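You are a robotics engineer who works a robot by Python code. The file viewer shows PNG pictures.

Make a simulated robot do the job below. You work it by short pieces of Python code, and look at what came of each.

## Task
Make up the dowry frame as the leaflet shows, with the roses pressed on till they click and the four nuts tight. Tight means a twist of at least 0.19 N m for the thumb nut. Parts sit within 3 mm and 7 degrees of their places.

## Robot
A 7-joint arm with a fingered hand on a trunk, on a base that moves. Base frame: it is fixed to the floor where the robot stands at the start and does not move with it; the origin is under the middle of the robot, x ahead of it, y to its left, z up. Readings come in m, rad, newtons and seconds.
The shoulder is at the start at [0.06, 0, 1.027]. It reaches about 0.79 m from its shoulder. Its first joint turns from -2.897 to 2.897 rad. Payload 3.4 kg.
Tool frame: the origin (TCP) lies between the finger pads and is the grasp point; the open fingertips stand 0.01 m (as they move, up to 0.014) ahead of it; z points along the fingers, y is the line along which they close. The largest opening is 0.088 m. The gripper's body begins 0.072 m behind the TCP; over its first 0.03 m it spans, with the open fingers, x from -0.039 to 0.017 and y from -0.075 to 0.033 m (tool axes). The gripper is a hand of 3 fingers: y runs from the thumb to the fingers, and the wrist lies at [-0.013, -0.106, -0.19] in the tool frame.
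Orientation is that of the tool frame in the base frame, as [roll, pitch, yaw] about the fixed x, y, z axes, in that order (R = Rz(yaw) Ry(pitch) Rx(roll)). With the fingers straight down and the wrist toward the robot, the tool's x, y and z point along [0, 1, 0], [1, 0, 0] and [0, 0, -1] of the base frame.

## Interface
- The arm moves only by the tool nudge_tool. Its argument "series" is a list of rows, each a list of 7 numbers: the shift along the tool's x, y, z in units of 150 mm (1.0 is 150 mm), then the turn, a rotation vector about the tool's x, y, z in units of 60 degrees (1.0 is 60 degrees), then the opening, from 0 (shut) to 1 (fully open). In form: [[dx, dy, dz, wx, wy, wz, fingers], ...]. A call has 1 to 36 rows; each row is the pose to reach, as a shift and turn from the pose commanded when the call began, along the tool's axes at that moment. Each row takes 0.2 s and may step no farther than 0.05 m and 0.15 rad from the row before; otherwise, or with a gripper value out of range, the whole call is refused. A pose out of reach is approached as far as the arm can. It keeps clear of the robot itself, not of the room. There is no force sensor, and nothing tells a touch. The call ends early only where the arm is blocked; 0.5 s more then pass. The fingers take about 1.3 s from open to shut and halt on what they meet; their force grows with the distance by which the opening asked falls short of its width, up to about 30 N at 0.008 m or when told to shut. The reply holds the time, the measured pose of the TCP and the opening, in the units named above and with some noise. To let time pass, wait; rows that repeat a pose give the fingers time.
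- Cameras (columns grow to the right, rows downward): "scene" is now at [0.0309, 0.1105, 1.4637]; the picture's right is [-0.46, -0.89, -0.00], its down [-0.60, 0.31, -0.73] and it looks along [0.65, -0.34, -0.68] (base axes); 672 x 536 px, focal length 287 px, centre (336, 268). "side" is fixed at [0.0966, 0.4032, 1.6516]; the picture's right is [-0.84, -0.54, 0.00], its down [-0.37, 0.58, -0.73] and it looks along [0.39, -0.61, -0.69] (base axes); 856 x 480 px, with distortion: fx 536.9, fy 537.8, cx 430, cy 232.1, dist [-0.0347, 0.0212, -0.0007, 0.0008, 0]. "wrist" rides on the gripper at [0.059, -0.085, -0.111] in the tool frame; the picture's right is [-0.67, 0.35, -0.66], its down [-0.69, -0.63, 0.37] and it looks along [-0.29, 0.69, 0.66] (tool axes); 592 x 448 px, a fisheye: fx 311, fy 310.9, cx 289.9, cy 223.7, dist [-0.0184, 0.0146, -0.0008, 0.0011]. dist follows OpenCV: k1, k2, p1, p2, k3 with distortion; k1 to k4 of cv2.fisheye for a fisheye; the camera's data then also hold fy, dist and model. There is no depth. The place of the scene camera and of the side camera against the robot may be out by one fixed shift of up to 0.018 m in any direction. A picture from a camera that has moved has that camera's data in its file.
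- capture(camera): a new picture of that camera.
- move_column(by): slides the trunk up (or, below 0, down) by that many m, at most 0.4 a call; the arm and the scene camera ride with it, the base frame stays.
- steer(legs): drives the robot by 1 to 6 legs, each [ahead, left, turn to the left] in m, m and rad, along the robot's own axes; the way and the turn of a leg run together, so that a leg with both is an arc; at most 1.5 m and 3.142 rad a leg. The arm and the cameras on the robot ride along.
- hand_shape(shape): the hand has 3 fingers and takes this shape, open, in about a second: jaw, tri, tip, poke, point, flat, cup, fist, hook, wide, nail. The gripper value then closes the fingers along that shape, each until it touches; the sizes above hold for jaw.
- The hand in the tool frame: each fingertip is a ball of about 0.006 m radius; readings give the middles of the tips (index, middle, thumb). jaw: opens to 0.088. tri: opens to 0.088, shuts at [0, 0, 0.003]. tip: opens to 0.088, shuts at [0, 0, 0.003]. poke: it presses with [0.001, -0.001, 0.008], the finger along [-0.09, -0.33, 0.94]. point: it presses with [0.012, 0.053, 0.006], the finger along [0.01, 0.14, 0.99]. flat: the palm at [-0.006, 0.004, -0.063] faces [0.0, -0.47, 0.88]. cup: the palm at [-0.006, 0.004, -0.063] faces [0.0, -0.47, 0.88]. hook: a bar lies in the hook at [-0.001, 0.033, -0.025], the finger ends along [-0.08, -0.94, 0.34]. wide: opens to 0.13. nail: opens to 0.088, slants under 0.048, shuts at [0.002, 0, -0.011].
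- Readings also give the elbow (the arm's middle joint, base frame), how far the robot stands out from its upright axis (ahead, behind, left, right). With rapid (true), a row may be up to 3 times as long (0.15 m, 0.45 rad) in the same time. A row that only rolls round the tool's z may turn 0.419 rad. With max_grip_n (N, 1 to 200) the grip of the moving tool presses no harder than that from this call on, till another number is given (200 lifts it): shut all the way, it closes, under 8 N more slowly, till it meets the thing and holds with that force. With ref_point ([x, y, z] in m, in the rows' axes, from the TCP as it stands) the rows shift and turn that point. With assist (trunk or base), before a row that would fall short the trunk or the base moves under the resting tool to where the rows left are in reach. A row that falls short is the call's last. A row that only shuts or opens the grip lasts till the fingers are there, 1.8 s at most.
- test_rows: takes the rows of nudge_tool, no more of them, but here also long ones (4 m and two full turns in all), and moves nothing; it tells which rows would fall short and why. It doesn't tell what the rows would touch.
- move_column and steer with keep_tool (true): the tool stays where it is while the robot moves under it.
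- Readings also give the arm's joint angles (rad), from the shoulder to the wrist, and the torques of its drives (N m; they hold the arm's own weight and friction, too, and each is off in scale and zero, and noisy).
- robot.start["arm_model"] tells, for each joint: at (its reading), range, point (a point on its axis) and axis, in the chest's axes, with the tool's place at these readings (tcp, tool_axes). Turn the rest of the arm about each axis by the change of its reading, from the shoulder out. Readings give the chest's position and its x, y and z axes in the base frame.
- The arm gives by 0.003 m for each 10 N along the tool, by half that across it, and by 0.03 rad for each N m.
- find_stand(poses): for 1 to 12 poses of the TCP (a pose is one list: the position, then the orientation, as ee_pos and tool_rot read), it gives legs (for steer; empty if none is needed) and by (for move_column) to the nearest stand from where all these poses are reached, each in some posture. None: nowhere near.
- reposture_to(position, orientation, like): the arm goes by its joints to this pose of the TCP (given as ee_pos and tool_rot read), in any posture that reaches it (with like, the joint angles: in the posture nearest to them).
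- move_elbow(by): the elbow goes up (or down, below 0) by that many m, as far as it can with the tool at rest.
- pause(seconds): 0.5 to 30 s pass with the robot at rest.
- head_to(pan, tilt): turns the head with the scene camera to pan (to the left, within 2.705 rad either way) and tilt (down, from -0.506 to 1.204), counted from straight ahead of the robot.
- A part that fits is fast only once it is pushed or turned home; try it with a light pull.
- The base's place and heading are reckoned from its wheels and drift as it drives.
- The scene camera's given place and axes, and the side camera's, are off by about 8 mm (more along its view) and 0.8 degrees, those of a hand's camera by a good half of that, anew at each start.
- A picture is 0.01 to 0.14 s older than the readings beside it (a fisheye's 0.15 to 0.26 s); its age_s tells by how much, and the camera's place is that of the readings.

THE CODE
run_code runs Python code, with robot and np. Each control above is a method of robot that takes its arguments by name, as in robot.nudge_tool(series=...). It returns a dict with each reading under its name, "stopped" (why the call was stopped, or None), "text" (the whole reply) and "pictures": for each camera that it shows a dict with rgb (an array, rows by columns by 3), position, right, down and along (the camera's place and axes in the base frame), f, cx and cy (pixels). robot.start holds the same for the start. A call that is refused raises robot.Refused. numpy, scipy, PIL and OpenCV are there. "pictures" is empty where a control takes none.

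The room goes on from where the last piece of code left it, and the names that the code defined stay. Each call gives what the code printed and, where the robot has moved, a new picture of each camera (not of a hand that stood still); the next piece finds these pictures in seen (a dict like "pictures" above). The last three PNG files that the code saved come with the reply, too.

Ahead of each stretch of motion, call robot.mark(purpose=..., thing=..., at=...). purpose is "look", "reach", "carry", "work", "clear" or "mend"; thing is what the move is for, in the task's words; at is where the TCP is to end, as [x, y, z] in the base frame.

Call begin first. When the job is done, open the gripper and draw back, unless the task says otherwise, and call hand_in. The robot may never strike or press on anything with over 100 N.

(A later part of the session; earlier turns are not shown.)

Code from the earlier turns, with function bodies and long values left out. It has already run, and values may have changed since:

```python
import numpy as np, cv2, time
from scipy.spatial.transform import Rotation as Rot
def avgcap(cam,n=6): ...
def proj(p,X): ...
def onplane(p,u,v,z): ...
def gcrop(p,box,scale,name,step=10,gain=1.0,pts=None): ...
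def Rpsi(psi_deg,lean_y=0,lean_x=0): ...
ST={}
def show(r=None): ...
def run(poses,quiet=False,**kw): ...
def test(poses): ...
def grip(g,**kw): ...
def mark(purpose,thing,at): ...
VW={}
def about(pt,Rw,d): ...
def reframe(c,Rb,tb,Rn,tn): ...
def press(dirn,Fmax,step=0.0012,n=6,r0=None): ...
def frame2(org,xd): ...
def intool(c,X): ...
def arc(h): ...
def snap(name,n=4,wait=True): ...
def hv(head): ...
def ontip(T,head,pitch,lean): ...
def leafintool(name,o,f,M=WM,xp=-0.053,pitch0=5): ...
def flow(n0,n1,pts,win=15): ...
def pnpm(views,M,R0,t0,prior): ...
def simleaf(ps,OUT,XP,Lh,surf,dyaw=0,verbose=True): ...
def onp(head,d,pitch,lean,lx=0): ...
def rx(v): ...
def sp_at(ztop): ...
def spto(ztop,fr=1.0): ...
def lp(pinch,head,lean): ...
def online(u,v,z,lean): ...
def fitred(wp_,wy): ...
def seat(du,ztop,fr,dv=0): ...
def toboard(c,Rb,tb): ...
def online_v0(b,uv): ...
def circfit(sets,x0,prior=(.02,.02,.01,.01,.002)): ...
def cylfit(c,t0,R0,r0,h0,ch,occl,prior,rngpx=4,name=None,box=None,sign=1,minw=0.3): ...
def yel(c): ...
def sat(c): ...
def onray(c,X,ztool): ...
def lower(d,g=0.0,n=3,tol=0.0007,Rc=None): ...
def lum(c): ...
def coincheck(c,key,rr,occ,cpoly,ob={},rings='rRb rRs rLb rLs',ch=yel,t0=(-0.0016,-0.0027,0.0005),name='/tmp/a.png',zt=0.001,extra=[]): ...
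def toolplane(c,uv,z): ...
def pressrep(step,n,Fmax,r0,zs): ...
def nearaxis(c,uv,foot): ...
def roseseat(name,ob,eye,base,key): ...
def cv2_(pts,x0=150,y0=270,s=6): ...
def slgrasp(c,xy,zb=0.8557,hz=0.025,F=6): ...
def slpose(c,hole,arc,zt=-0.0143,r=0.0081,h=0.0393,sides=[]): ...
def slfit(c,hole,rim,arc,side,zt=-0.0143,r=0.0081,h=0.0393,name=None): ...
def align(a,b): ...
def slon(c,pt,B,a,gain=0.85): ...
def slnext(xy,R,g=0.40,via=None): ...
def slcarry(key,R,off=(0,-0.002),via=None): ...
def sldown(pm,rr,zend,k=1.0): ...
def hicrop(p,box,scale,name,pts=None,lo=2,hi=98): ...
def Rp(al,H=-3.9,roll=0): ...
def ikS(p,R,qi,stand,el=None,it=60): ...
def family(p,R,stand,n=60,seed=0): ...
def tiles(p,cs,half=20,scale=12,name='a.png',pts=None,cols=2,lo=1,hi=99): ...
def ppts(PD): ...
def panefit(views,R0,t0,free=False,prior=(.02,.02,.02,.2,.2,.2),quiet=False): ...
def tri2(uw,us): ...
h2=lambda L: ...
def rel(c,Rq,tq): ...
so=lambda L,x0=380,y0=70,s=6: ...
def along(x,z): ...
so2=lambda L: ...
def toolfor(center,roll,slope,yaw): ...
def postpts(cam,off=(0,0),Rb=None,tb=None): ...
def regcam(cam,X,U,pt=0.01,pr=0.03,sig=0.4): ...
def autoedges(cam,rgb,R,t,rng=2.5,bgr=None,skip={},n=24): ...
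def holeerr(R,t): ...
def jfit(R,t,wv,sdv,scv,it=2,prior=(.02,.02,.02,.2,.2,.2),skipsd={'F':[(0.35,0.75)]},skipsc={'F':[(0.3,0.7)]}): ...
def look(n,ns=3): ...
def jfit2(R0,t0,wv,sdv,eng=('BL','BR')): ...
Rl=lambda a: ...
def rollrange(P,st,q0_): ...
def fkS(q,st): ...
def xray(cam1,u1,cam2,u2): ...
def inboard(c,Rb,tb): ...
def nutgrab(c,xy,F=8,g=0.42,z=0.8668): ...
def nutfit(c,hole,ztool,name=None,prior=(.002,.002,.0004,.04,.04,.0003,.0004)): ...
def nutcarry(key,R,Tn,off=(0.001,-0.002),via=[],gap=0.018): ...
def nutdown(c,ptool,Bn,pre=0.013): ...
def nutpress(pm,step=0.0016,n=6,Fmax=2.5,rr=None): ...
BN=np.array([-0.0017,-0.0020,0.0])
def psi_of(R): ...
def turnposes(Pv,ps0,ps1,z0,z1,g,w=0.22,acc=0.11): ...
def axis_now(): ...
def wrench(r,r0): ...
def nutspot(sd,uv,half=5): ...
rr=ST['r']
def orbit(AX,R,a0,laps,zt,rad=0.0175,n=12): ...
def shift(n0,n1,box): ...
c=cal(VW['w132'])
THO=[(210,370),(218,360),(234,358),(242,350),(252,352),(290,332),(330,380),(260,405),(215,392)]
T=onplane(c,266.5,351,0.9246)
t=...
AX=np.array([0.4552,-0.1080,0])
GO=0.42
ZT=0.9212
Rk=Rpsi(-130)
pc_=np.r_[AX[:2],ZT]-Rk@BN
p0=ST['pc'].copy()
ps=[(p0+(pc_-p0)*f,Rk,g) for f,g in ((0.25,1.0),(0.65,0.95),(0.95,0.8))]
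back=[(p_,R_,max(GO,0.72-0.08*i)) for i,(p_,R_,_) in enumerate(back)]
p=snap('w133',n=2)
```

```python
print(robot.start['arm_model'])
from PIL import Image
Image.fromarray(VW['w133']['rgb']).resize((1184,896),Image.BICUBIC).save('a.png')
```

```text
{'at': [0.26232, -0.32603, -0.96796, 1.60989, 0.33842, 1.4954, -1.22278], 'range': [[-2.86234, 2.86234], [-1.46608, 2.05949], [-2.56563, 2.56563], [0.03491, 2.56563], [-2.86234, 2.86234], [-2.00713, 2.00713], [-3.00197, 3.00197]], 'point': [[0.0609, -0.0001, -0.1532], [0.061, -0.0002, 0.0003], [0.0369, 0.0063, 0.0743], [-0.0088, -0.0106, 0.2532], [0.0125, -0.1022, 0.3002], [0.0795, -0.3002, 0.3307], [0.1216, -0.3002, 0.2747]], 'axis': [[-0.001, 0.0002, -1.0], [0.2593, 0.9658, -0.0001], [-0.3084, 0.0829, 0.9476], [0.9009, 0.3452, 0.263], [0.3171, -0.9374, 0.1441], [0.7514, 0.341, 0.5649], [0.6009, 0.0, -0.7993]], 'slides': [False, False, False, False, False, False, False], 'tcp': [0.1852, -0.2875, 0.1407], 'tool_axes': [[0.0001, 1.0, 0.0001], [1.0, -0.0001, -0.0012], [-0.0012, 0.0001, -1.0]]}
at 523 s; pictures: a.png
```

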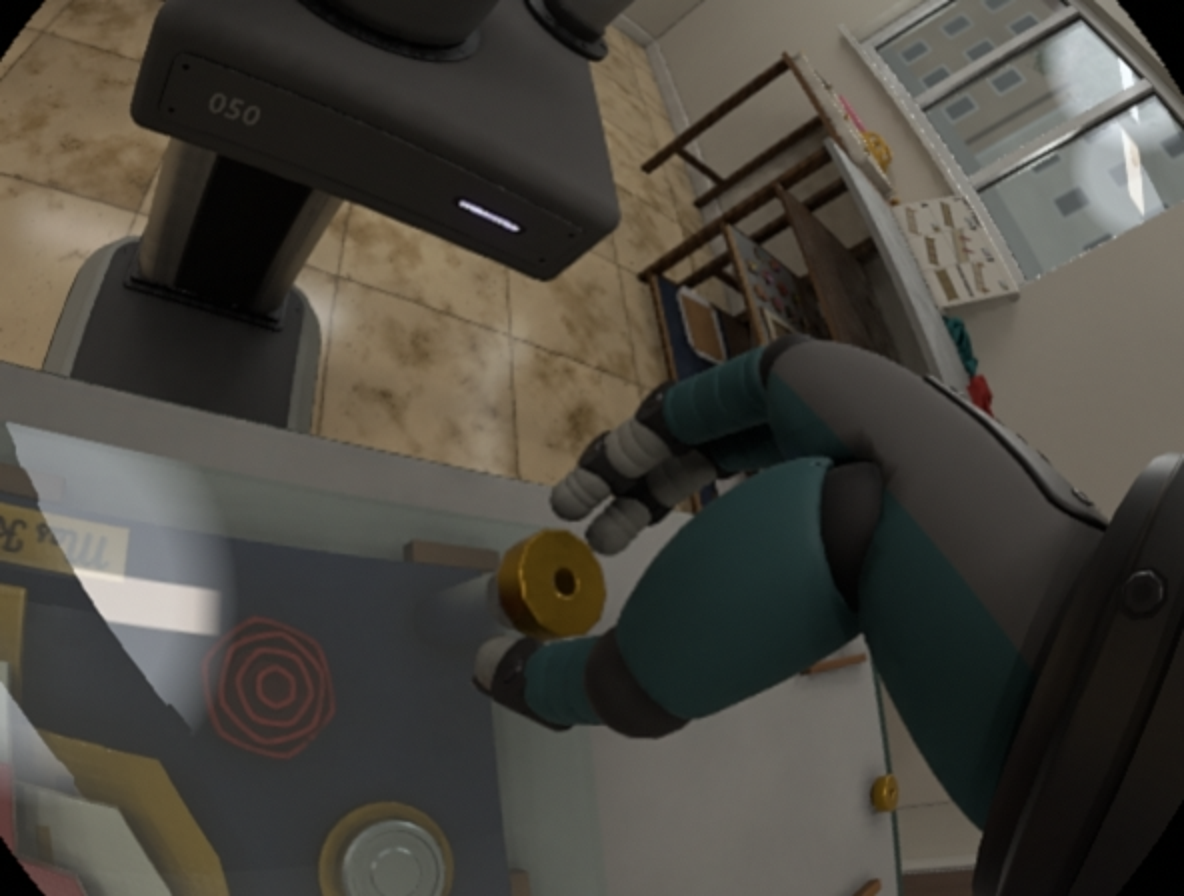

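```python
mark('work','thumb nut',np.r_[AX,ZT])
r0=ST['r']
grip(0.0,max_grip_n=12); rg=ST['r']; print('wrench',[np.round(x,3) for x in wrench(rg,r0)])
ps=turnposes(AX,140,-130,ZT,ZT-0.0006,0.0,w=0.33,acc=0.13)
if test(ps):
    run(ps); print(axis_now())
    VW['sd134']=avgcap('side',8); snap('w134',wait=False)
    for b in [(409,277,418,290),(407,298,421,309),(442,268,452,279)]: print(np.round(shift('sd130','sd134',b),2))
    hicrop(VW['w134'],(215,235,335,345),8,'a.png'); hicrop(VW['sd134'],(385,255,455,320),12,'b.png')
```

```text
t 524.4 stop None p [0.4535, -0.1082, 0.9209] err mm [ 0.9 -0.2 -0.3] deg [ 0.12 -0.3  -0.23] gap 0.0196 tips [[0.0059, 0.0134, 0.0028], [-0.0089, 0.0128, 0.003], [0.0011, -0.0179, 0.0024]]
   q [0.874, 1.424, 1.71, 1.59, -0.771, 1.803, -1.66] tau [-0.22, -9.5, 6.72, -0.57, 0.45, 0.04, 0.03] base [0.0448, -0.1353, -0.08] chest z 1.0222
wrench [array([-0.396,  0.005, -0.674]), array([-0.005, -0.008, -0.043])]
17 rows: every row is in reach
fingertips at the last pose, as now bent (base frame): [[0.451, -0.125, 0.918], [0.44, -0.115, 0.918], [0.467, -0.097, 0.919]]
t 528.4 stop None p [0.4555, -0.1103, 0.9203] err mm [ 0.3  0.3 -0.3] deg [-0.17  0.29  0.01] gap 0.0178 tips [[0.0059, 0.0115, 0.0033], [-0.0099, 0.0112, 0.0024], [0.0004, -0.0183, 0.0015]]
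   q [2.037, -0.689, 2.138, 1.655, 0.089, 1.541, 2.25] tau [0.42, 8.48, -4.09, -3.59, -0.76, 0.22, 0.05] base [0.0448, -0.1353, -0.08] chest z 1.0219
[ 0.45548292 -0.10767519  0.92029221]
[0.11 0.41]
[0.07 0.13]
[0.04 0.16]
at 528 s; pictures: scene, wrist, side, a.png, b.png
```

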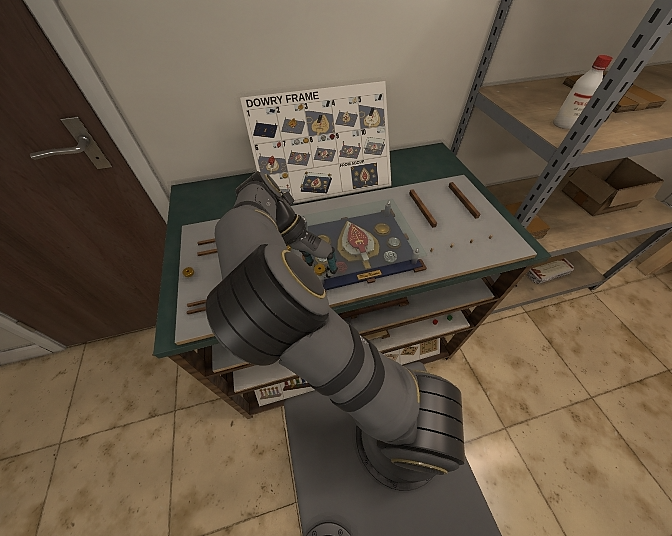

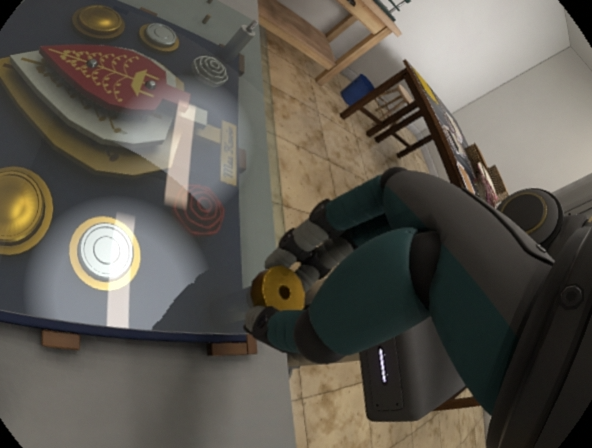

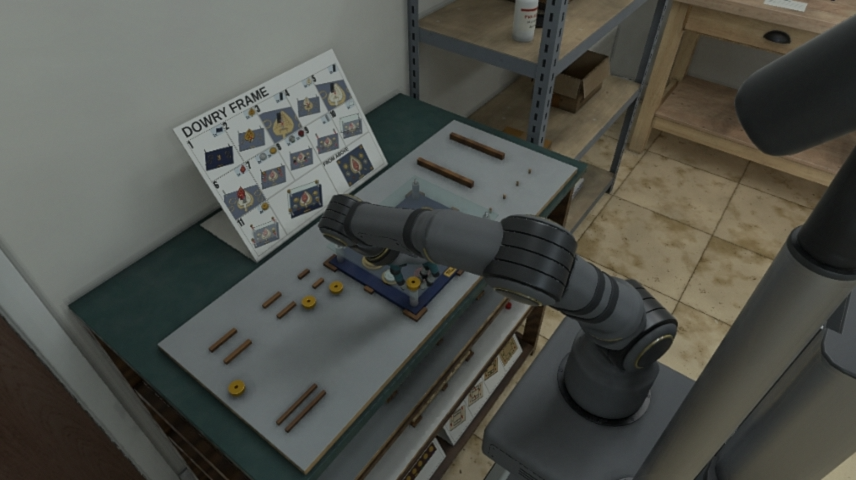

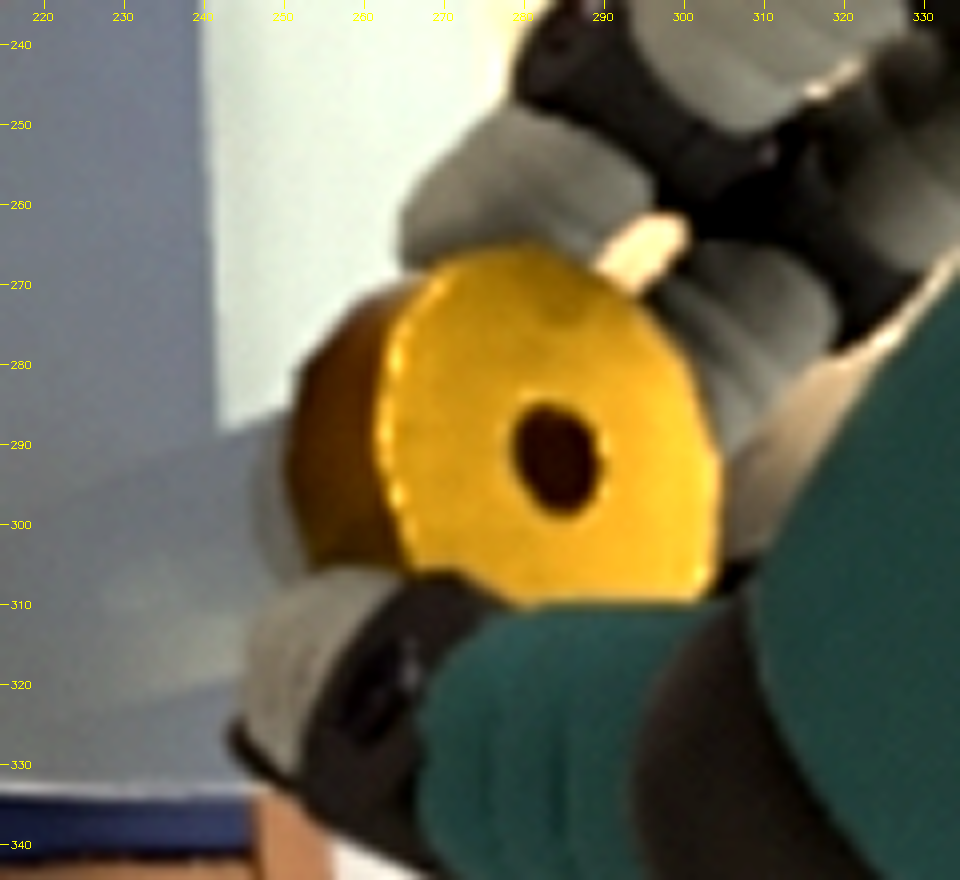

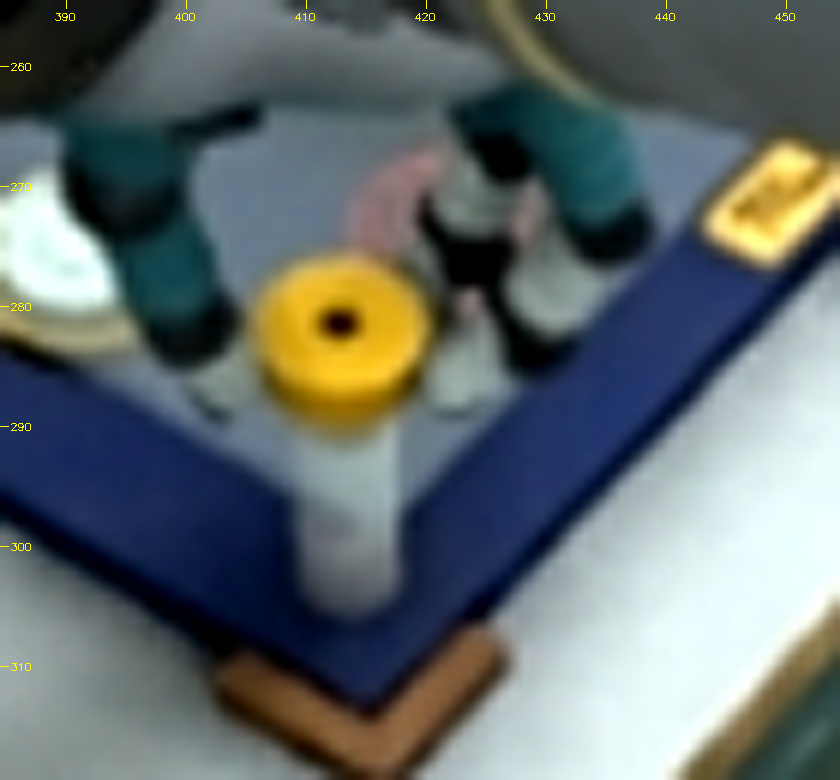

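```python
def stroke(ax,pa,pb,z,F=12,dz=0.0004,first=False):
    """open, wind back to pa, close, turn to pb"""
    ps0=PSI[0]; mark('work','thumb nut',np.r_[ax,z])
    if not first:
        grip(GO,quiet=True)
        ps=turnposes(ax,ps0,pa,ST['pc'][2],z,GO,w=0.38,acc=0.16); assert test(ps); r=run(ps,quiet=True); assert not r['stopped']; PSI[0]=pa
    r0=ST['r']; e=np.r_[ax,z]-axis_now(); print('axis miss',np.round(e*1e3,1))
    grip(0.0,max_grip_n=F,quiet=True); rg=ST['r']
    ps=turnposes(ax,pa,pb,z,z-dz,0.0,w=0.33,acc=0.13); assert test(ps); r=run(ps,quiet=True); assert not r['stopped']; PSI[0]=pb
    print('t',r['t'],'gap',r['finger_gap'],'err deg',np.round(np.degrees(Rot.from_matrix(ST['R']@ST['Rc'].T).as_rotvec()),2),'tau',r['joint torques'],'axis',np.round(axis_now(),4))
PSI=[-130]; AX=np.array([0.4553,-0.1079])
for k in (135,136):
    stroke(AX,150,-150,0.9208)
    VW['sd%d'%k]=avgcap('side',6); snap('w%d'%k,wait=False)
    print([np.round(shift('sd130','sd%d'%k,b),2) for b in [(409,277,418,290),(407,298,421,309),(442,268,452,279)]])
hicrop(VW['w135'],(215,235,335,345),8,'a.png');hicrop(VW['w136'],(215,235,335,345),8,'b.png'); hicrop(VW['sd136'],(385,255,455,320),12,'c.png')
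```

```text
15 rows: every row is in reach
fingertips at the last pose, as now bent (base frame): [[0.429, -0.101, 0.918], [0.436, -0.087, 0.918], [0.474, -0.121, 0.919]]
axis miss [ 1.5  0.1 -0.7]
18 rows: every row is in reach
fingertips at the last pose, as now bent (base frame): [[0.447, -0.122, 0.916], [0.439, -0.109, 0.917], [0.471, -0.101, 0.918]]
t 540.4 gap 0.0152 err deg [-0.07  0.   -0.39] tau [-1.07, 9.46, -2.95, -4.4, 0.39, 0.36, -0.03] axis [ 0.4555 -0.1075  0.9205]
[array([0.07, 1.  ]), array([0.24, 0.37]), array([0.2 , 0.32])]
16 rows: every row is in reach
fingertips at the last pose, as now bent (base frame): [[0.428, -0.1, 0.918], [0.435, -0.088, 0.918], [0.475, -0.121, 0.919]]
axis miss [0.6 1.3 0.6]
18 rows: every row is in reach
fingertips at the last pose, as now bent (base frame): [[0.446, -0.121, 0.917], [0.438, -0.108, 0.917], [0.47, -0.101, 0.917]]
t 551.4 gap 0.0152 err deg [-0.13  0.23 -0.16] tau [-1.21, 9.05, -2.35, -4.19, 0.57, 0.48, -0.06] axis [ 0.4551 -0.1081  0.9192]
[array([0.57, 1.18]), array([0.28, 0.22]), array([0.38, 0.3 ])]
at 551 s; pictures: scene, wrist, side, a.png, b.png, c.png
```

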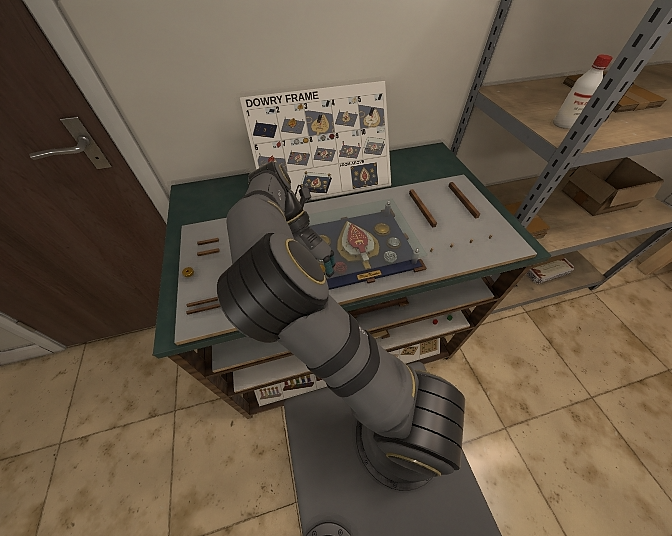

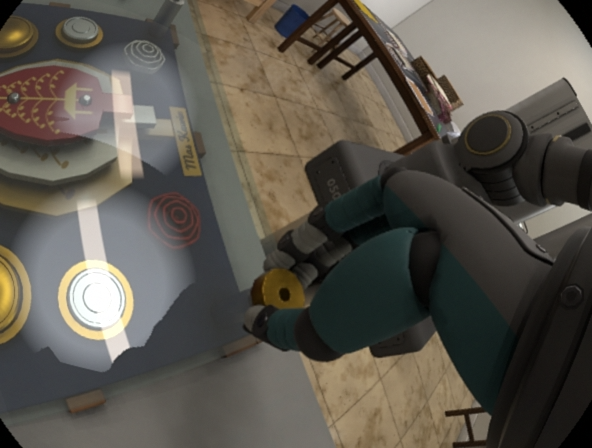

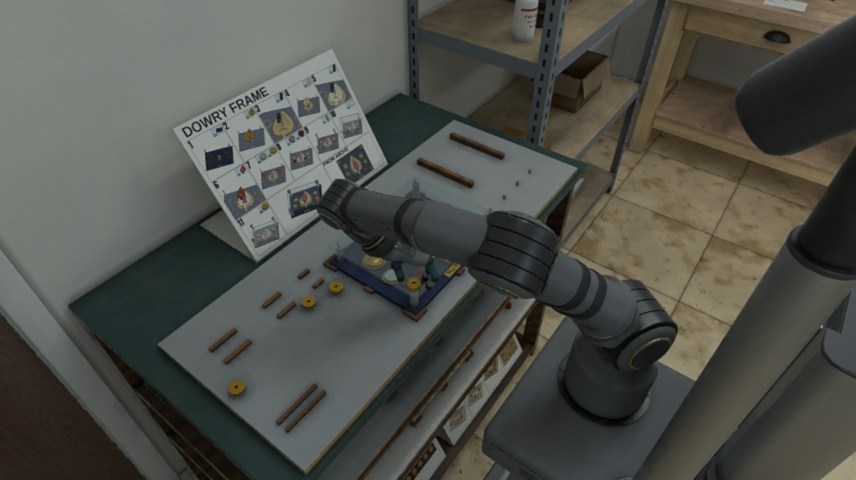

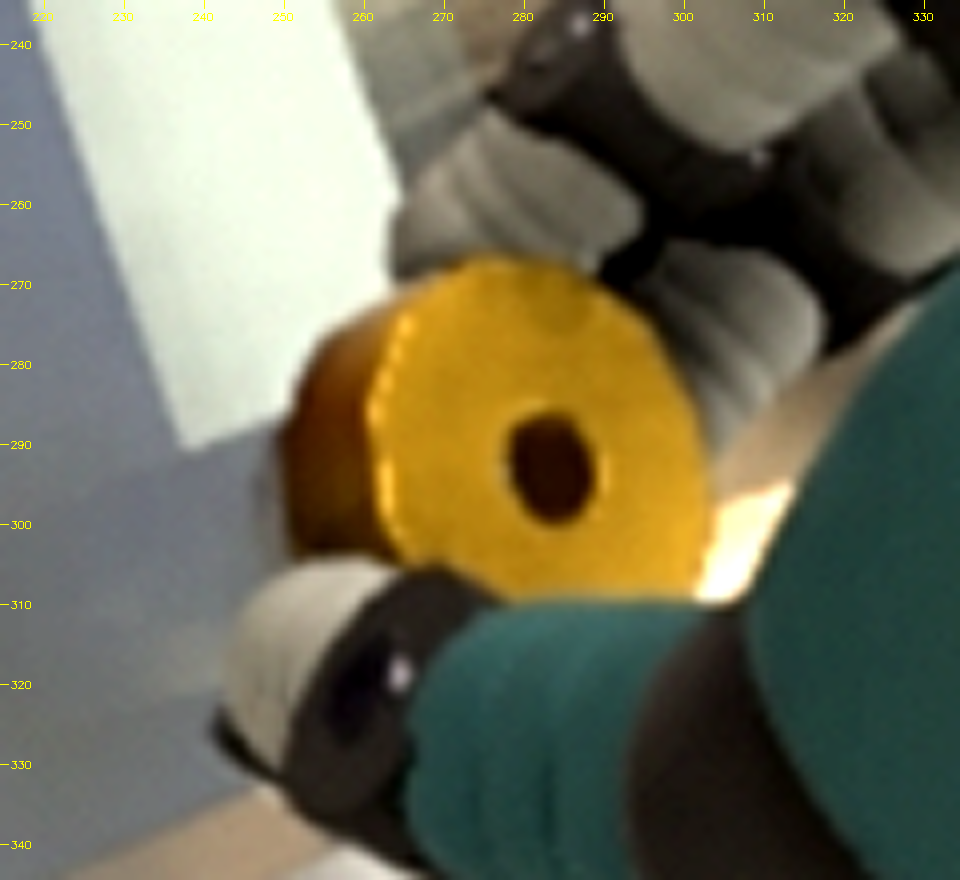

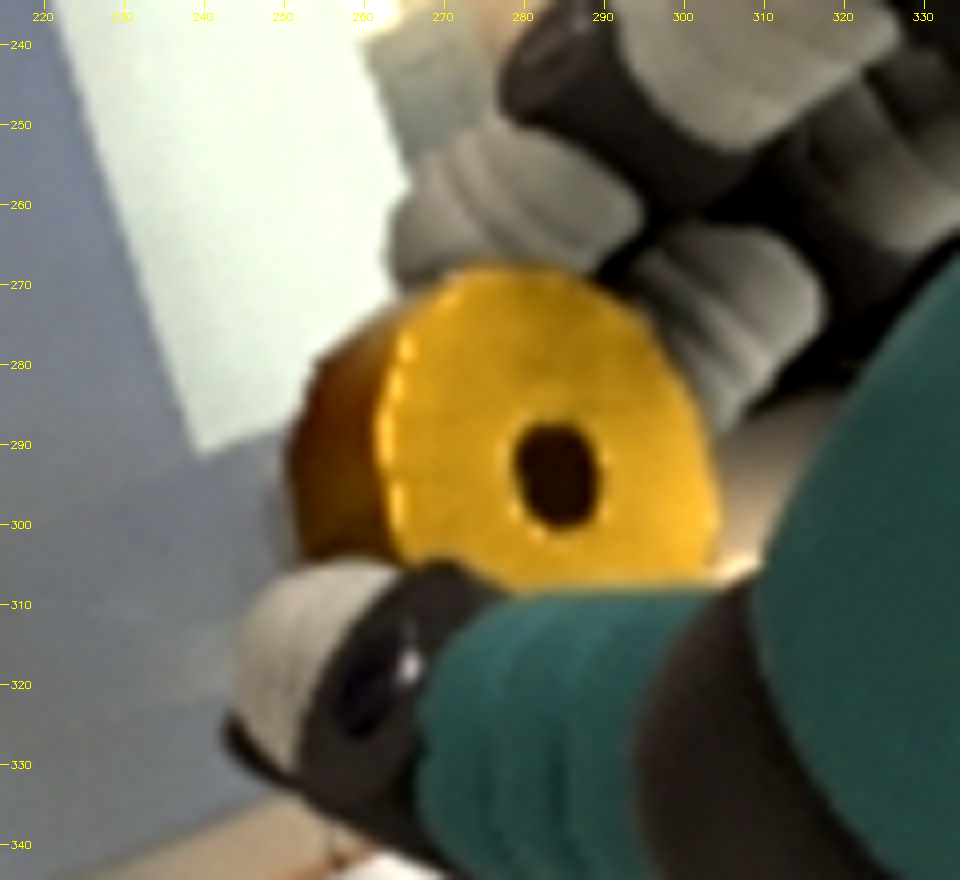

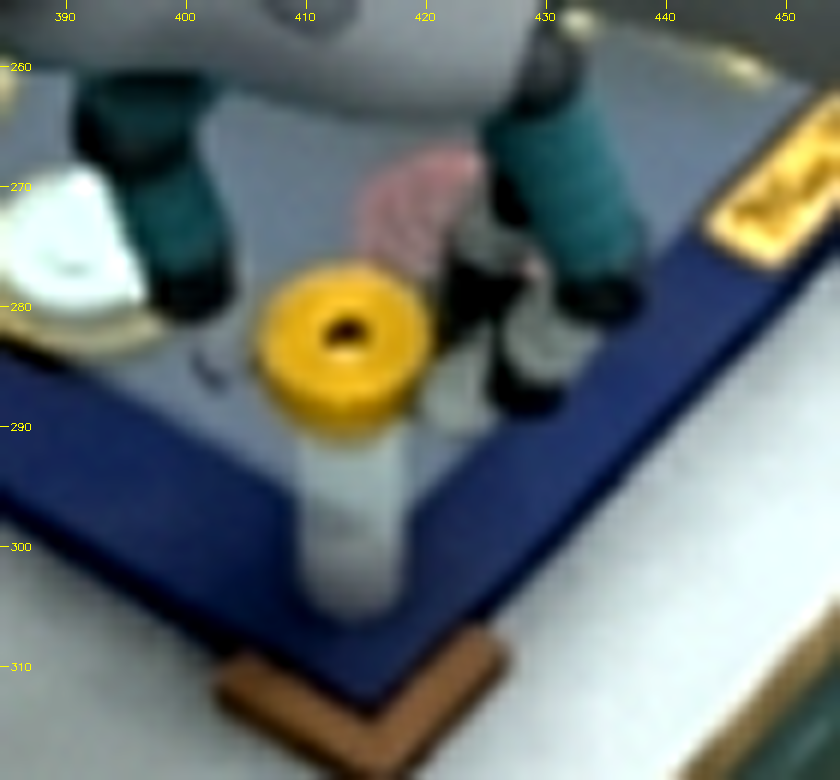

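```python
def avgread(n=8,cam='wrist'):
    rs=[robot.capture(camera=cam) for i in range(n)]
    r=dict(rs[-1])
    for k in ('joint torques','joint angles','ee_pos'): r[k]=np.mean([x[k] for x in rs],0)
    r['Rm']=Rot.from_euler('xyz',[x['tool_rot'] for x in rs]).mean().as_matrix(); r['tsd']=np.std([x['joint torques'] for x in rs],0)
    p=dict(rs[-1]['pictures'][cam]); p['f32']=np.mean([x['pictures'][cam]['rgb'].astype(np.float32) for x in rs],0); p['rgb']=np.clip(p['f32']+.5,0,255).astype(np.uint8); p['ee']=(r['ee_pos'],r['Rm']); r['pic']=p
    print('t',r['t'],'tau',np.round(r['joint torques'],3),'sd',np.round(r['tsd'],3),'roll err',np.round(np.degrees(Rot.from_matrix(r['Rm']@ST['Rc'].T).as_rotvec()),2),'gap',r['finger_gap'],r['fingertips'])
    return r
z=0.9205
mark('work','thumb nut',np.r_[AX,z])
grip(GO,quiet=True)
ps=turnposes(AX,-150,150,ST['pc'][2],z,GO,w=0.38,acc=0.16); assert test(ps); run(ps,quiet=True)
print('axis miss',np.round((np.r_[AX,z]-axis_now())*1e3,1))
grip(0.0,max_grip_n=200,quiet=True); ra=avgread(4)
ps=turnposes(AX,150,0,z,z-0.0003,0.0,w=0.3,acc=0.13); assert test(ps); run(ps,quiet=True); PSI[0]=0; rb=avgread(4)
hicrop(ra['pic'],(215,235,335,345),8,'a.png');hicrop(rb['pic'],(215,235,335,345),8,'b.png')
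```

```text
16 rows: every row is in reach
fingertips at the last pose, as now bent (base frame): [[0.428, -0.1, 0.917], [0.435, -0.088, 0.917], [0.475, -0.121, 0.917]]
axis miss [0.3 0.6 2.1]
Traceback (most recent call last):
  File "code252", line 14, in <module>
    grip(0.0,max_grip_n=200,quiet=True); ra=avgread(4)
                                            ~~~~~~~^^^
  File "code252", line 4, in avgread
    for k in ('joint torques','joint angles','ee_pos'): r[k]=np.mean([x[k] for x in rs],0)
                                                                      ~^^^
KeyError: 'joint torques'
at 558 s; pictures: scene, wrist, side
```

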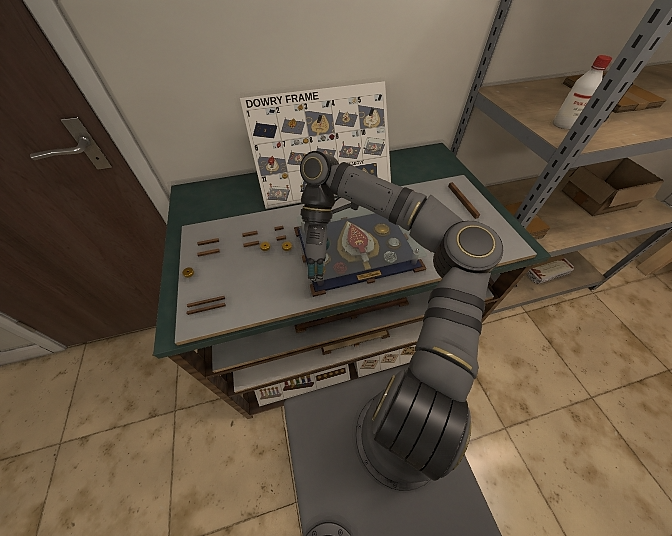

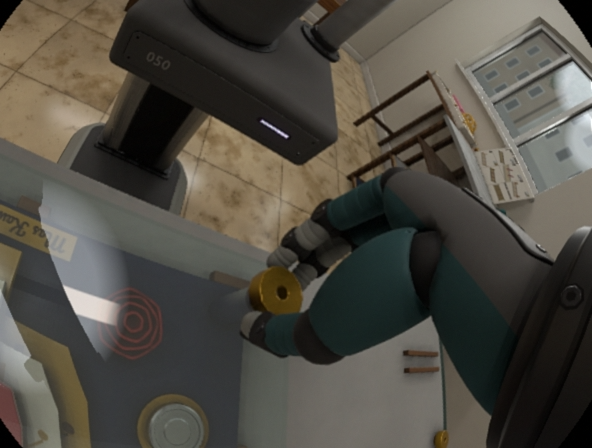

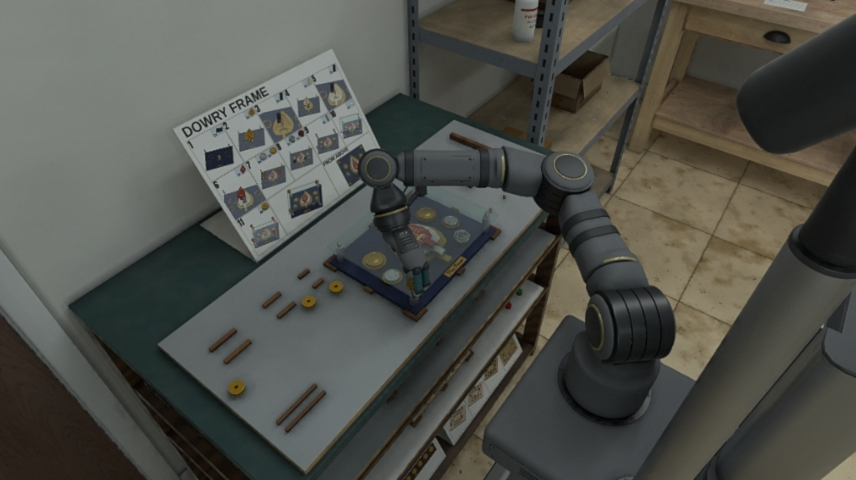

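```python
show(); print(axis_now()); print(robot.capture(camera='wrist').keys())
c=snap('w137',wait=False); hicrop(c,(215,235,335,345),8,'a.png')
```

```text
t 558.1 stop None p [0.4518, -0.1076, 0.9207] err mm [-0.9  0.8  0.2] deg [-0.33 -0.11 -0.15] gap 0.0178 tips [[0.0048, 0.0132, 0.0028], [-0.0085, 0.0132, 0.0046], [0.0013, -0.0194, 0.0013]]
   q [0.815, 1.354, 1.639, 1.546, -0.737, 1.857, -1.836] tau [0.23, -9.41, 6.32, -1.28, 0.18, -0.03, -0.05] base [0.0447, -0.1353, -0.08] chest z 1.0224
[ 0.45438327 -0.10713445  0.92070239]
dict_keys(['stopped', 'text', 'taken', 'pictures'])
at 558 s; pictures: a.png
```

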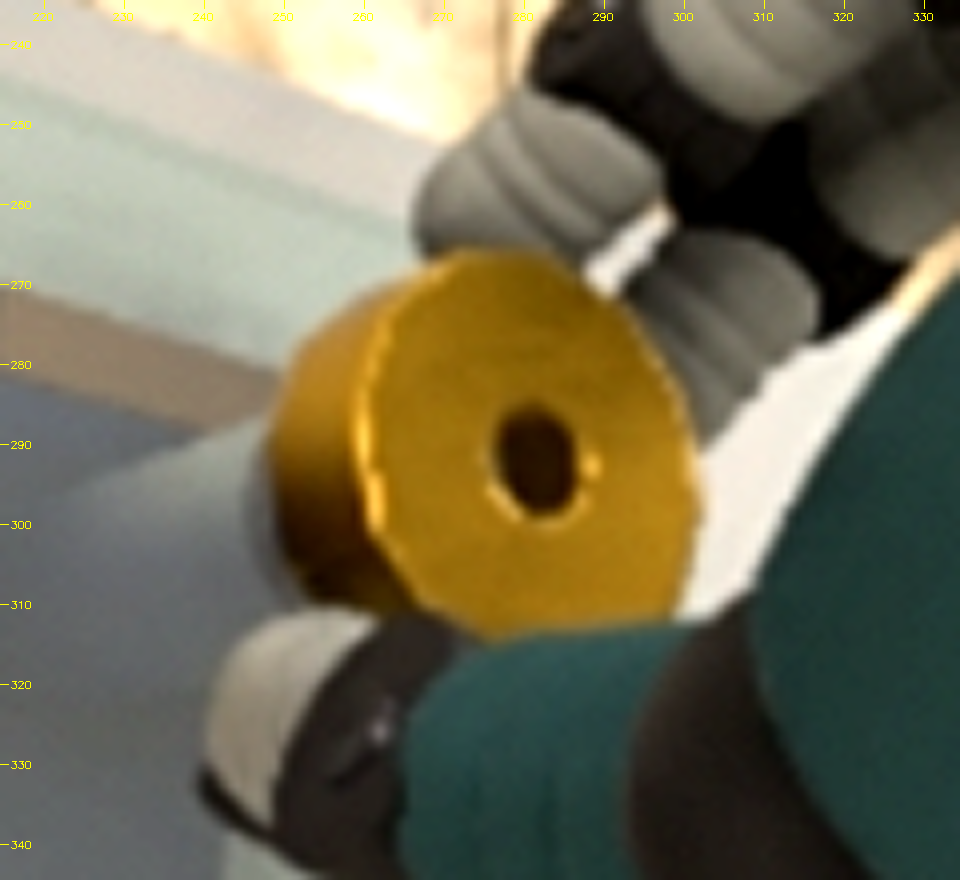

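```python
ra=ST['r']
ps=turnposes(AX,150,0,z,z-0.0003,0.0,w=0.3,acc=0.13); assert test(ps); run(ps); PSI[0]=0; rb=ST['r']
c=snap('w138',wait=False); hicrop(c,(215,235,335,345),8,'a.png')
```

```text
11 rows: every row is in reach
fingertips at the last pose, as now bent (base frame): [[0.47, -0.101, 0.917], [0.47, -0.115, 0.916], [0.438, -0.105, 0.918]]
t 561.0 stop None p [0.4569, -0.1047, 0.9189] err mm [-0.4  1.5 -1.3] deg [ 0.11 -0.32  0.07] gap 0.0136 tips [[0.0037, 0.0115, 0.0029], [-0.0089, 0.0138, 0.0031], [-0.0015, -0.0169, 0.002]]
   q [2.253, 0.215, 2.447, 2.438, -0.712, 0.279, 0.712] tau [1.33, 3.08, 0.15, -4.8, -0.36, -0.24, 0.0] base [0.0448, -0.1354, -0.08] chest z 1.0222
at 561 s; pictures: scene, wrist, side, a.png
```

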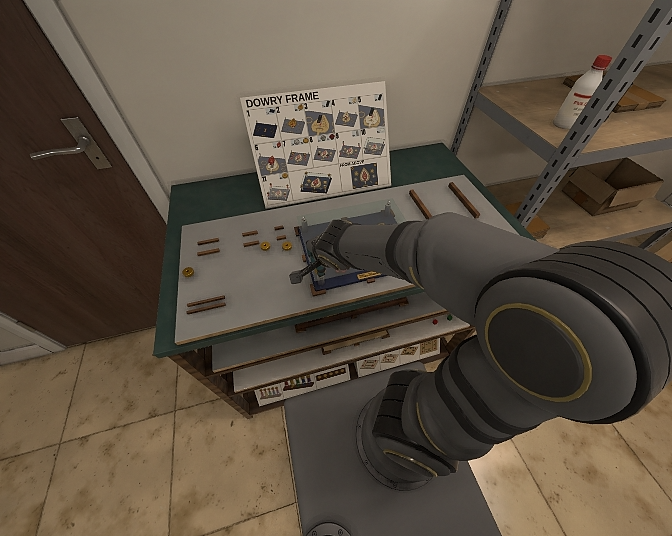

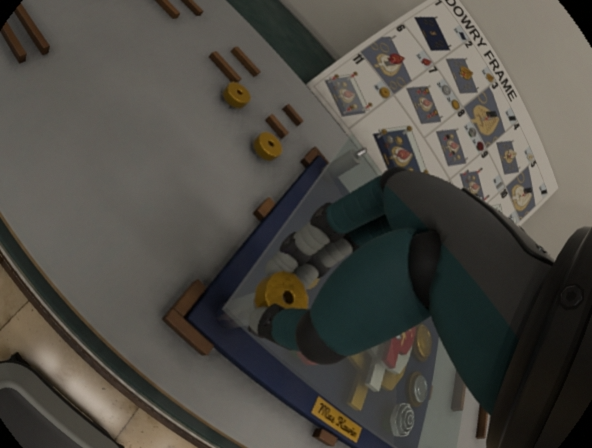

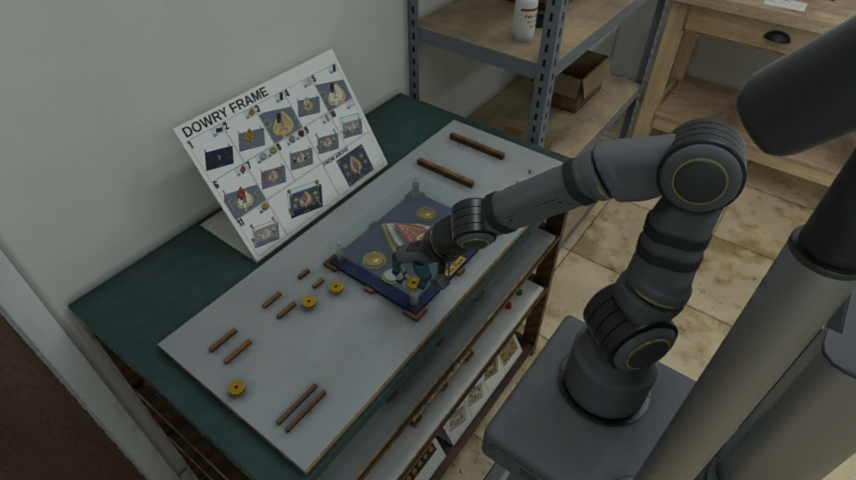

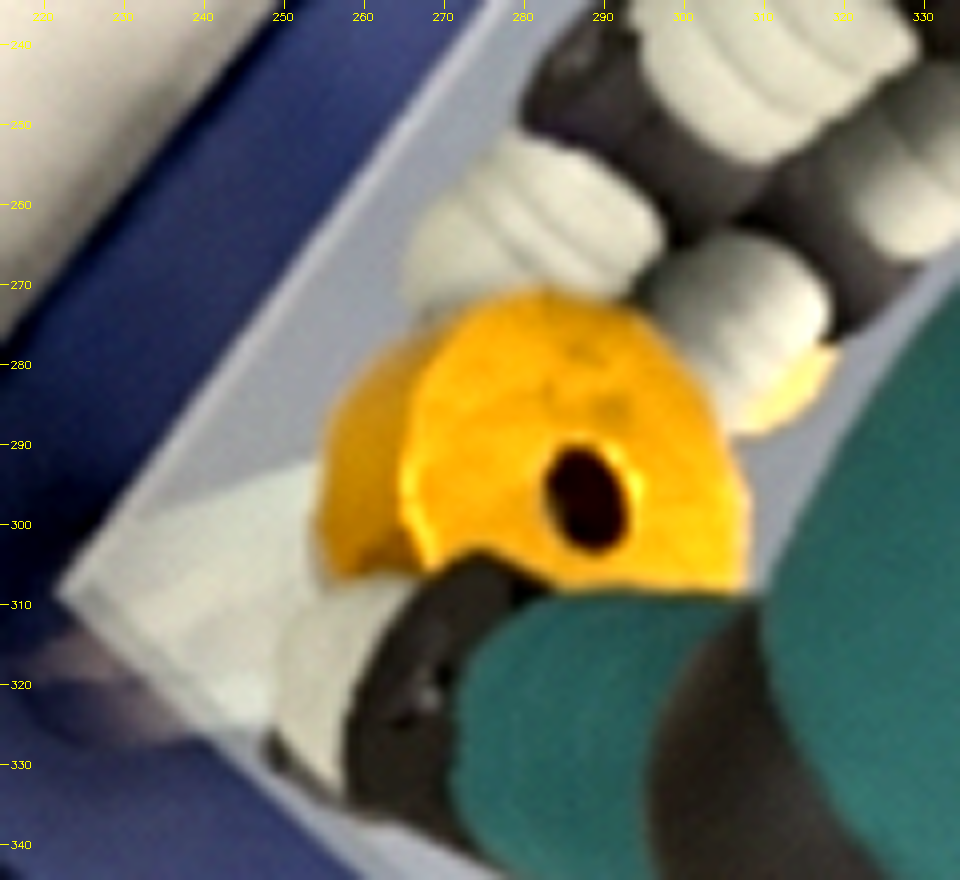

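```python
ps=turnposes(AX,0,-150,z-0.0003,z-0.0003,0.0,w=0.3,acc=0.13); assert test(ps); run(ps); PSI[0]=-150; rc=ST['r']
k=139; VW['sd%d'%k]=avgcap('side',6); snap('w%d'%k,wait=False)
print([np.round(shift('sd130','sd%d'%k,b),2) for b in [(409,277,418,290),(407,298,421,309),(442,268,452,279)]])
hicrop(VW['w139'],(215,235,335,345),8,'a.png'); hicrop(VW['sd139'],(385,255,455,320),12,'c.png')
```

```text
11 rows: every row is in reach
fingertips at the last pose, as now bent (base frame): [[0.447, -0.119, 0.917], [0.439, -0.109, 0.917], [0.468, -0.101, 0.918]]
t 563.7 stop None p [0.4543, -0.1128, 0.9188] err mm [-0.1 -2.4 -1.4] deg [-0.52 -0.13  0.01] gap 0.0137 tips [[0.0037, 0.0115, 0.0029], [-0.0089, 0.0138, 0.0031], [0.0011, -0.0166, 0.0018]]
   q [2.15, -0.768, 2.135, 1.557, 0.25, 1.693, 2.454] tau [-0.89, 8.95, -2.74, -3.6, 0.39, 0.97, -0.02] base [0.0447, -0.1354, -0.08] chest z 1.0212
[array([0.44, 1.65]), array([0.27, 0.33]), array([0.31, 0.31])]
at 564 s; pictures: scene, wrist, side, a.png, c.png
```

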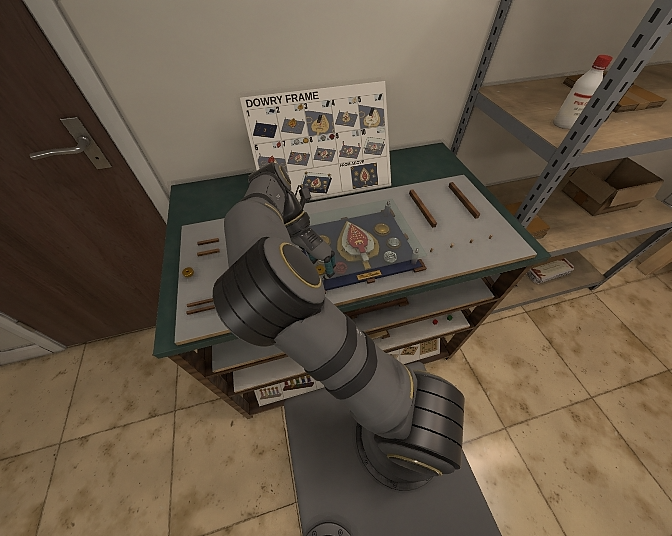

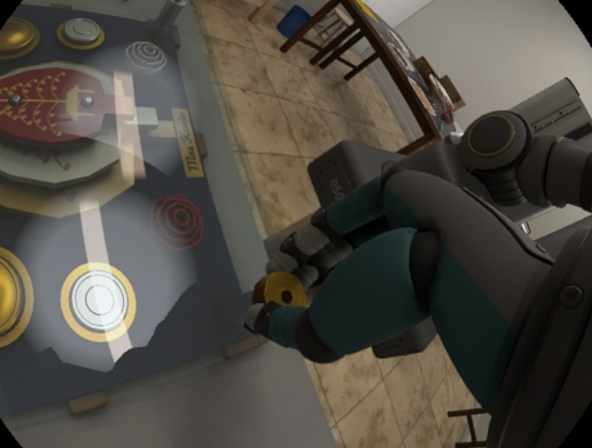

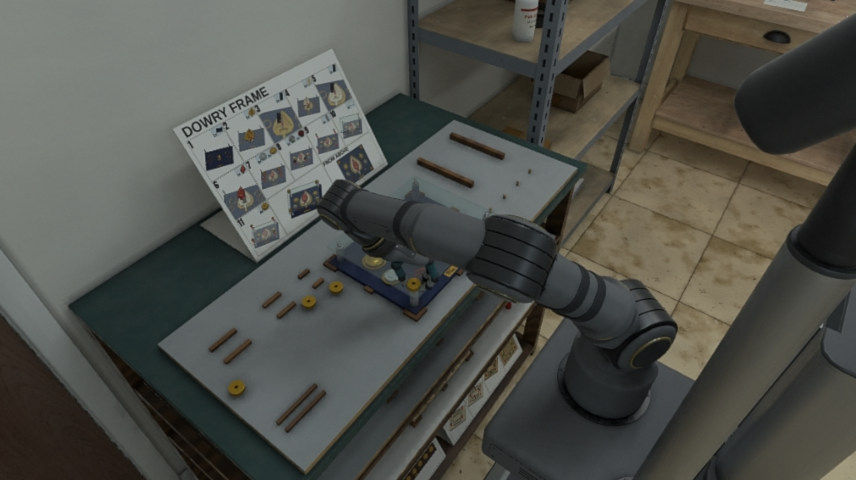

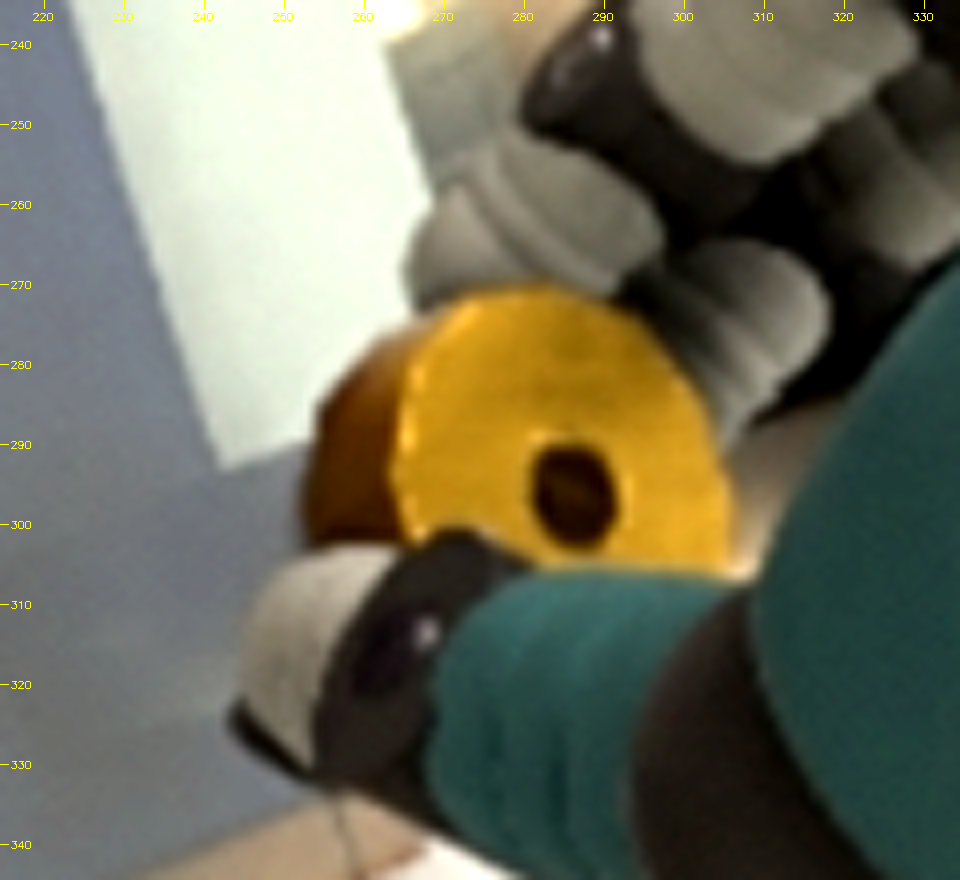

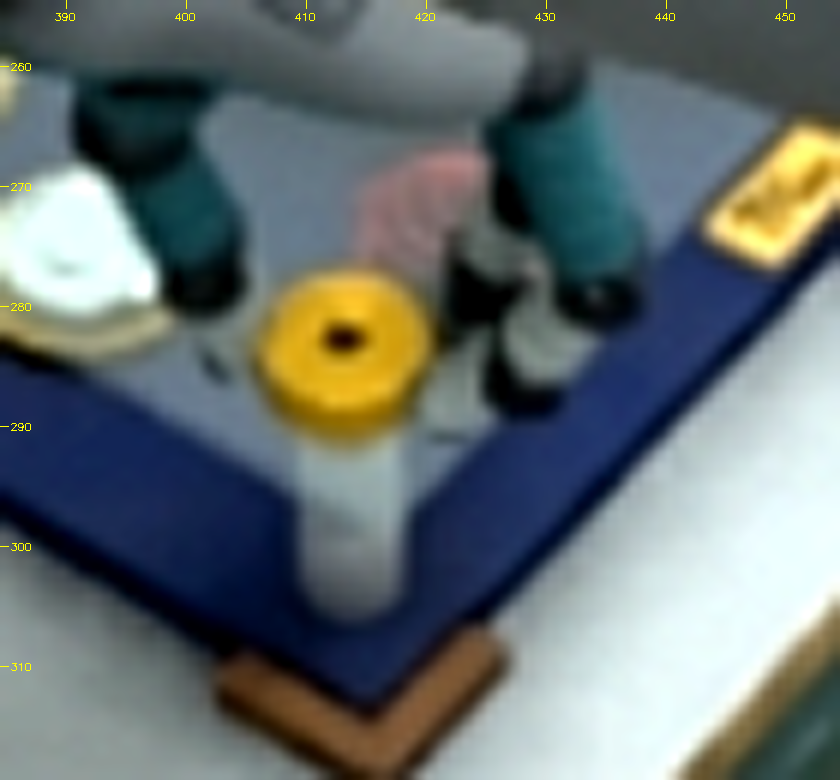

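```python
z=0.9212; BN=np.array([-0.0022,-0.0026,0])
mark('work','thumb nut',np.r_[AX,z])
grip(GO,quiet=True); print('open:',ST['r']['joint torques'],np.round(axis_now(),4))
ps=turnposes(AX,-150,90,ST['pc'][2],z,GO,w=0.38,acc=0.16); assert test(ps); run(ps,quiet=True); r0=ST['r']
print('axis miss',np.round((np.r_[AX,z]-axis_now())*1e3,1))
grip(0.0,max_grip_n=200); ra=ST['r']; snap('w140',wait=False)
ps=turnposes(AX,90,0,z,z,0.0,w=0.3,acc=0.13); assert test(ps); run(ps); PSI[0]=0; rb2=ST['r']; snap('w141',wait=False)
print([np.round(x,3) for x in wrench(rb2,rb)])
hicrop(VW['w140'],(215,235,335,345),8,'a.png'); hicrop(VW['w141'],(215,235,335,345),8,'b.png')
```

```text
open: [-0.1, 9.22, -3.58, -3.36, -0.34, 0.31, 0.01] [ 0.4552 -0.1064  0.9193]
13 rows: every row is in reach
fingertips at the last pose, as now bent (base frame): [[0.448, -0.08, 0.918], [0.463, -0.081, 0.918], [0.453, -0.131, 0.919]]
axis miss [1.2 0.1 0.7]
t 570.1 stop None p [0.4517, -0.1055, 0.921] err mm [-1.4 -0.2 -0.2] deg [ 0.03 -0.06  0.21] gap 0.0158 tips [[0.0017, 0.0127, 0.0028], [-0.0099, 0.012, 0.0024], [0.0011, -0.0179, 0.0019]]
   q [1.216, 1.422, 1.763, 1.937, -0.846, 1.297, -0.946] tau [0.01, -7.94, 7.07, -1.68, 0.06, -0.75, -0.03] base [0.0447, -0.1353, -0.08] chest z 1.0193
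7 rows: every row is in reach
fingertips at the last pose, as now bent (base frame): [[0.47, -0.104, 0.918], [0.47, -0.116, 0.918], [0.44, -0.105, 0.919]]
t 572.1 stop None p [0.4562, -0.1051, 0.9206] err mm [-1.7  0.6 -0.6] deg [ 0.23 -0.21  0.41] gap 0.0122 tips [[0.0068, 0.0079, 0.0013], [-0.0106, 0.0133, 0.0029], [-0.0086, -0.0164, 0.0005]]
   q [1.655, 0.539, 1.95, 2.435, -1.29, 0.565, 1.122] tau [1.5, -2.21, 2.0, -4.93, -0.49, 0.53, 0.15] base [0.0448, -0.1353, -0.08] chest z 1.021
[array([ 3.276,  2.344, -3.671]), array([0.099, 0.026, 0.269])]
at 572 s; pictures: scene, wrist, side, a.png, b.png
```

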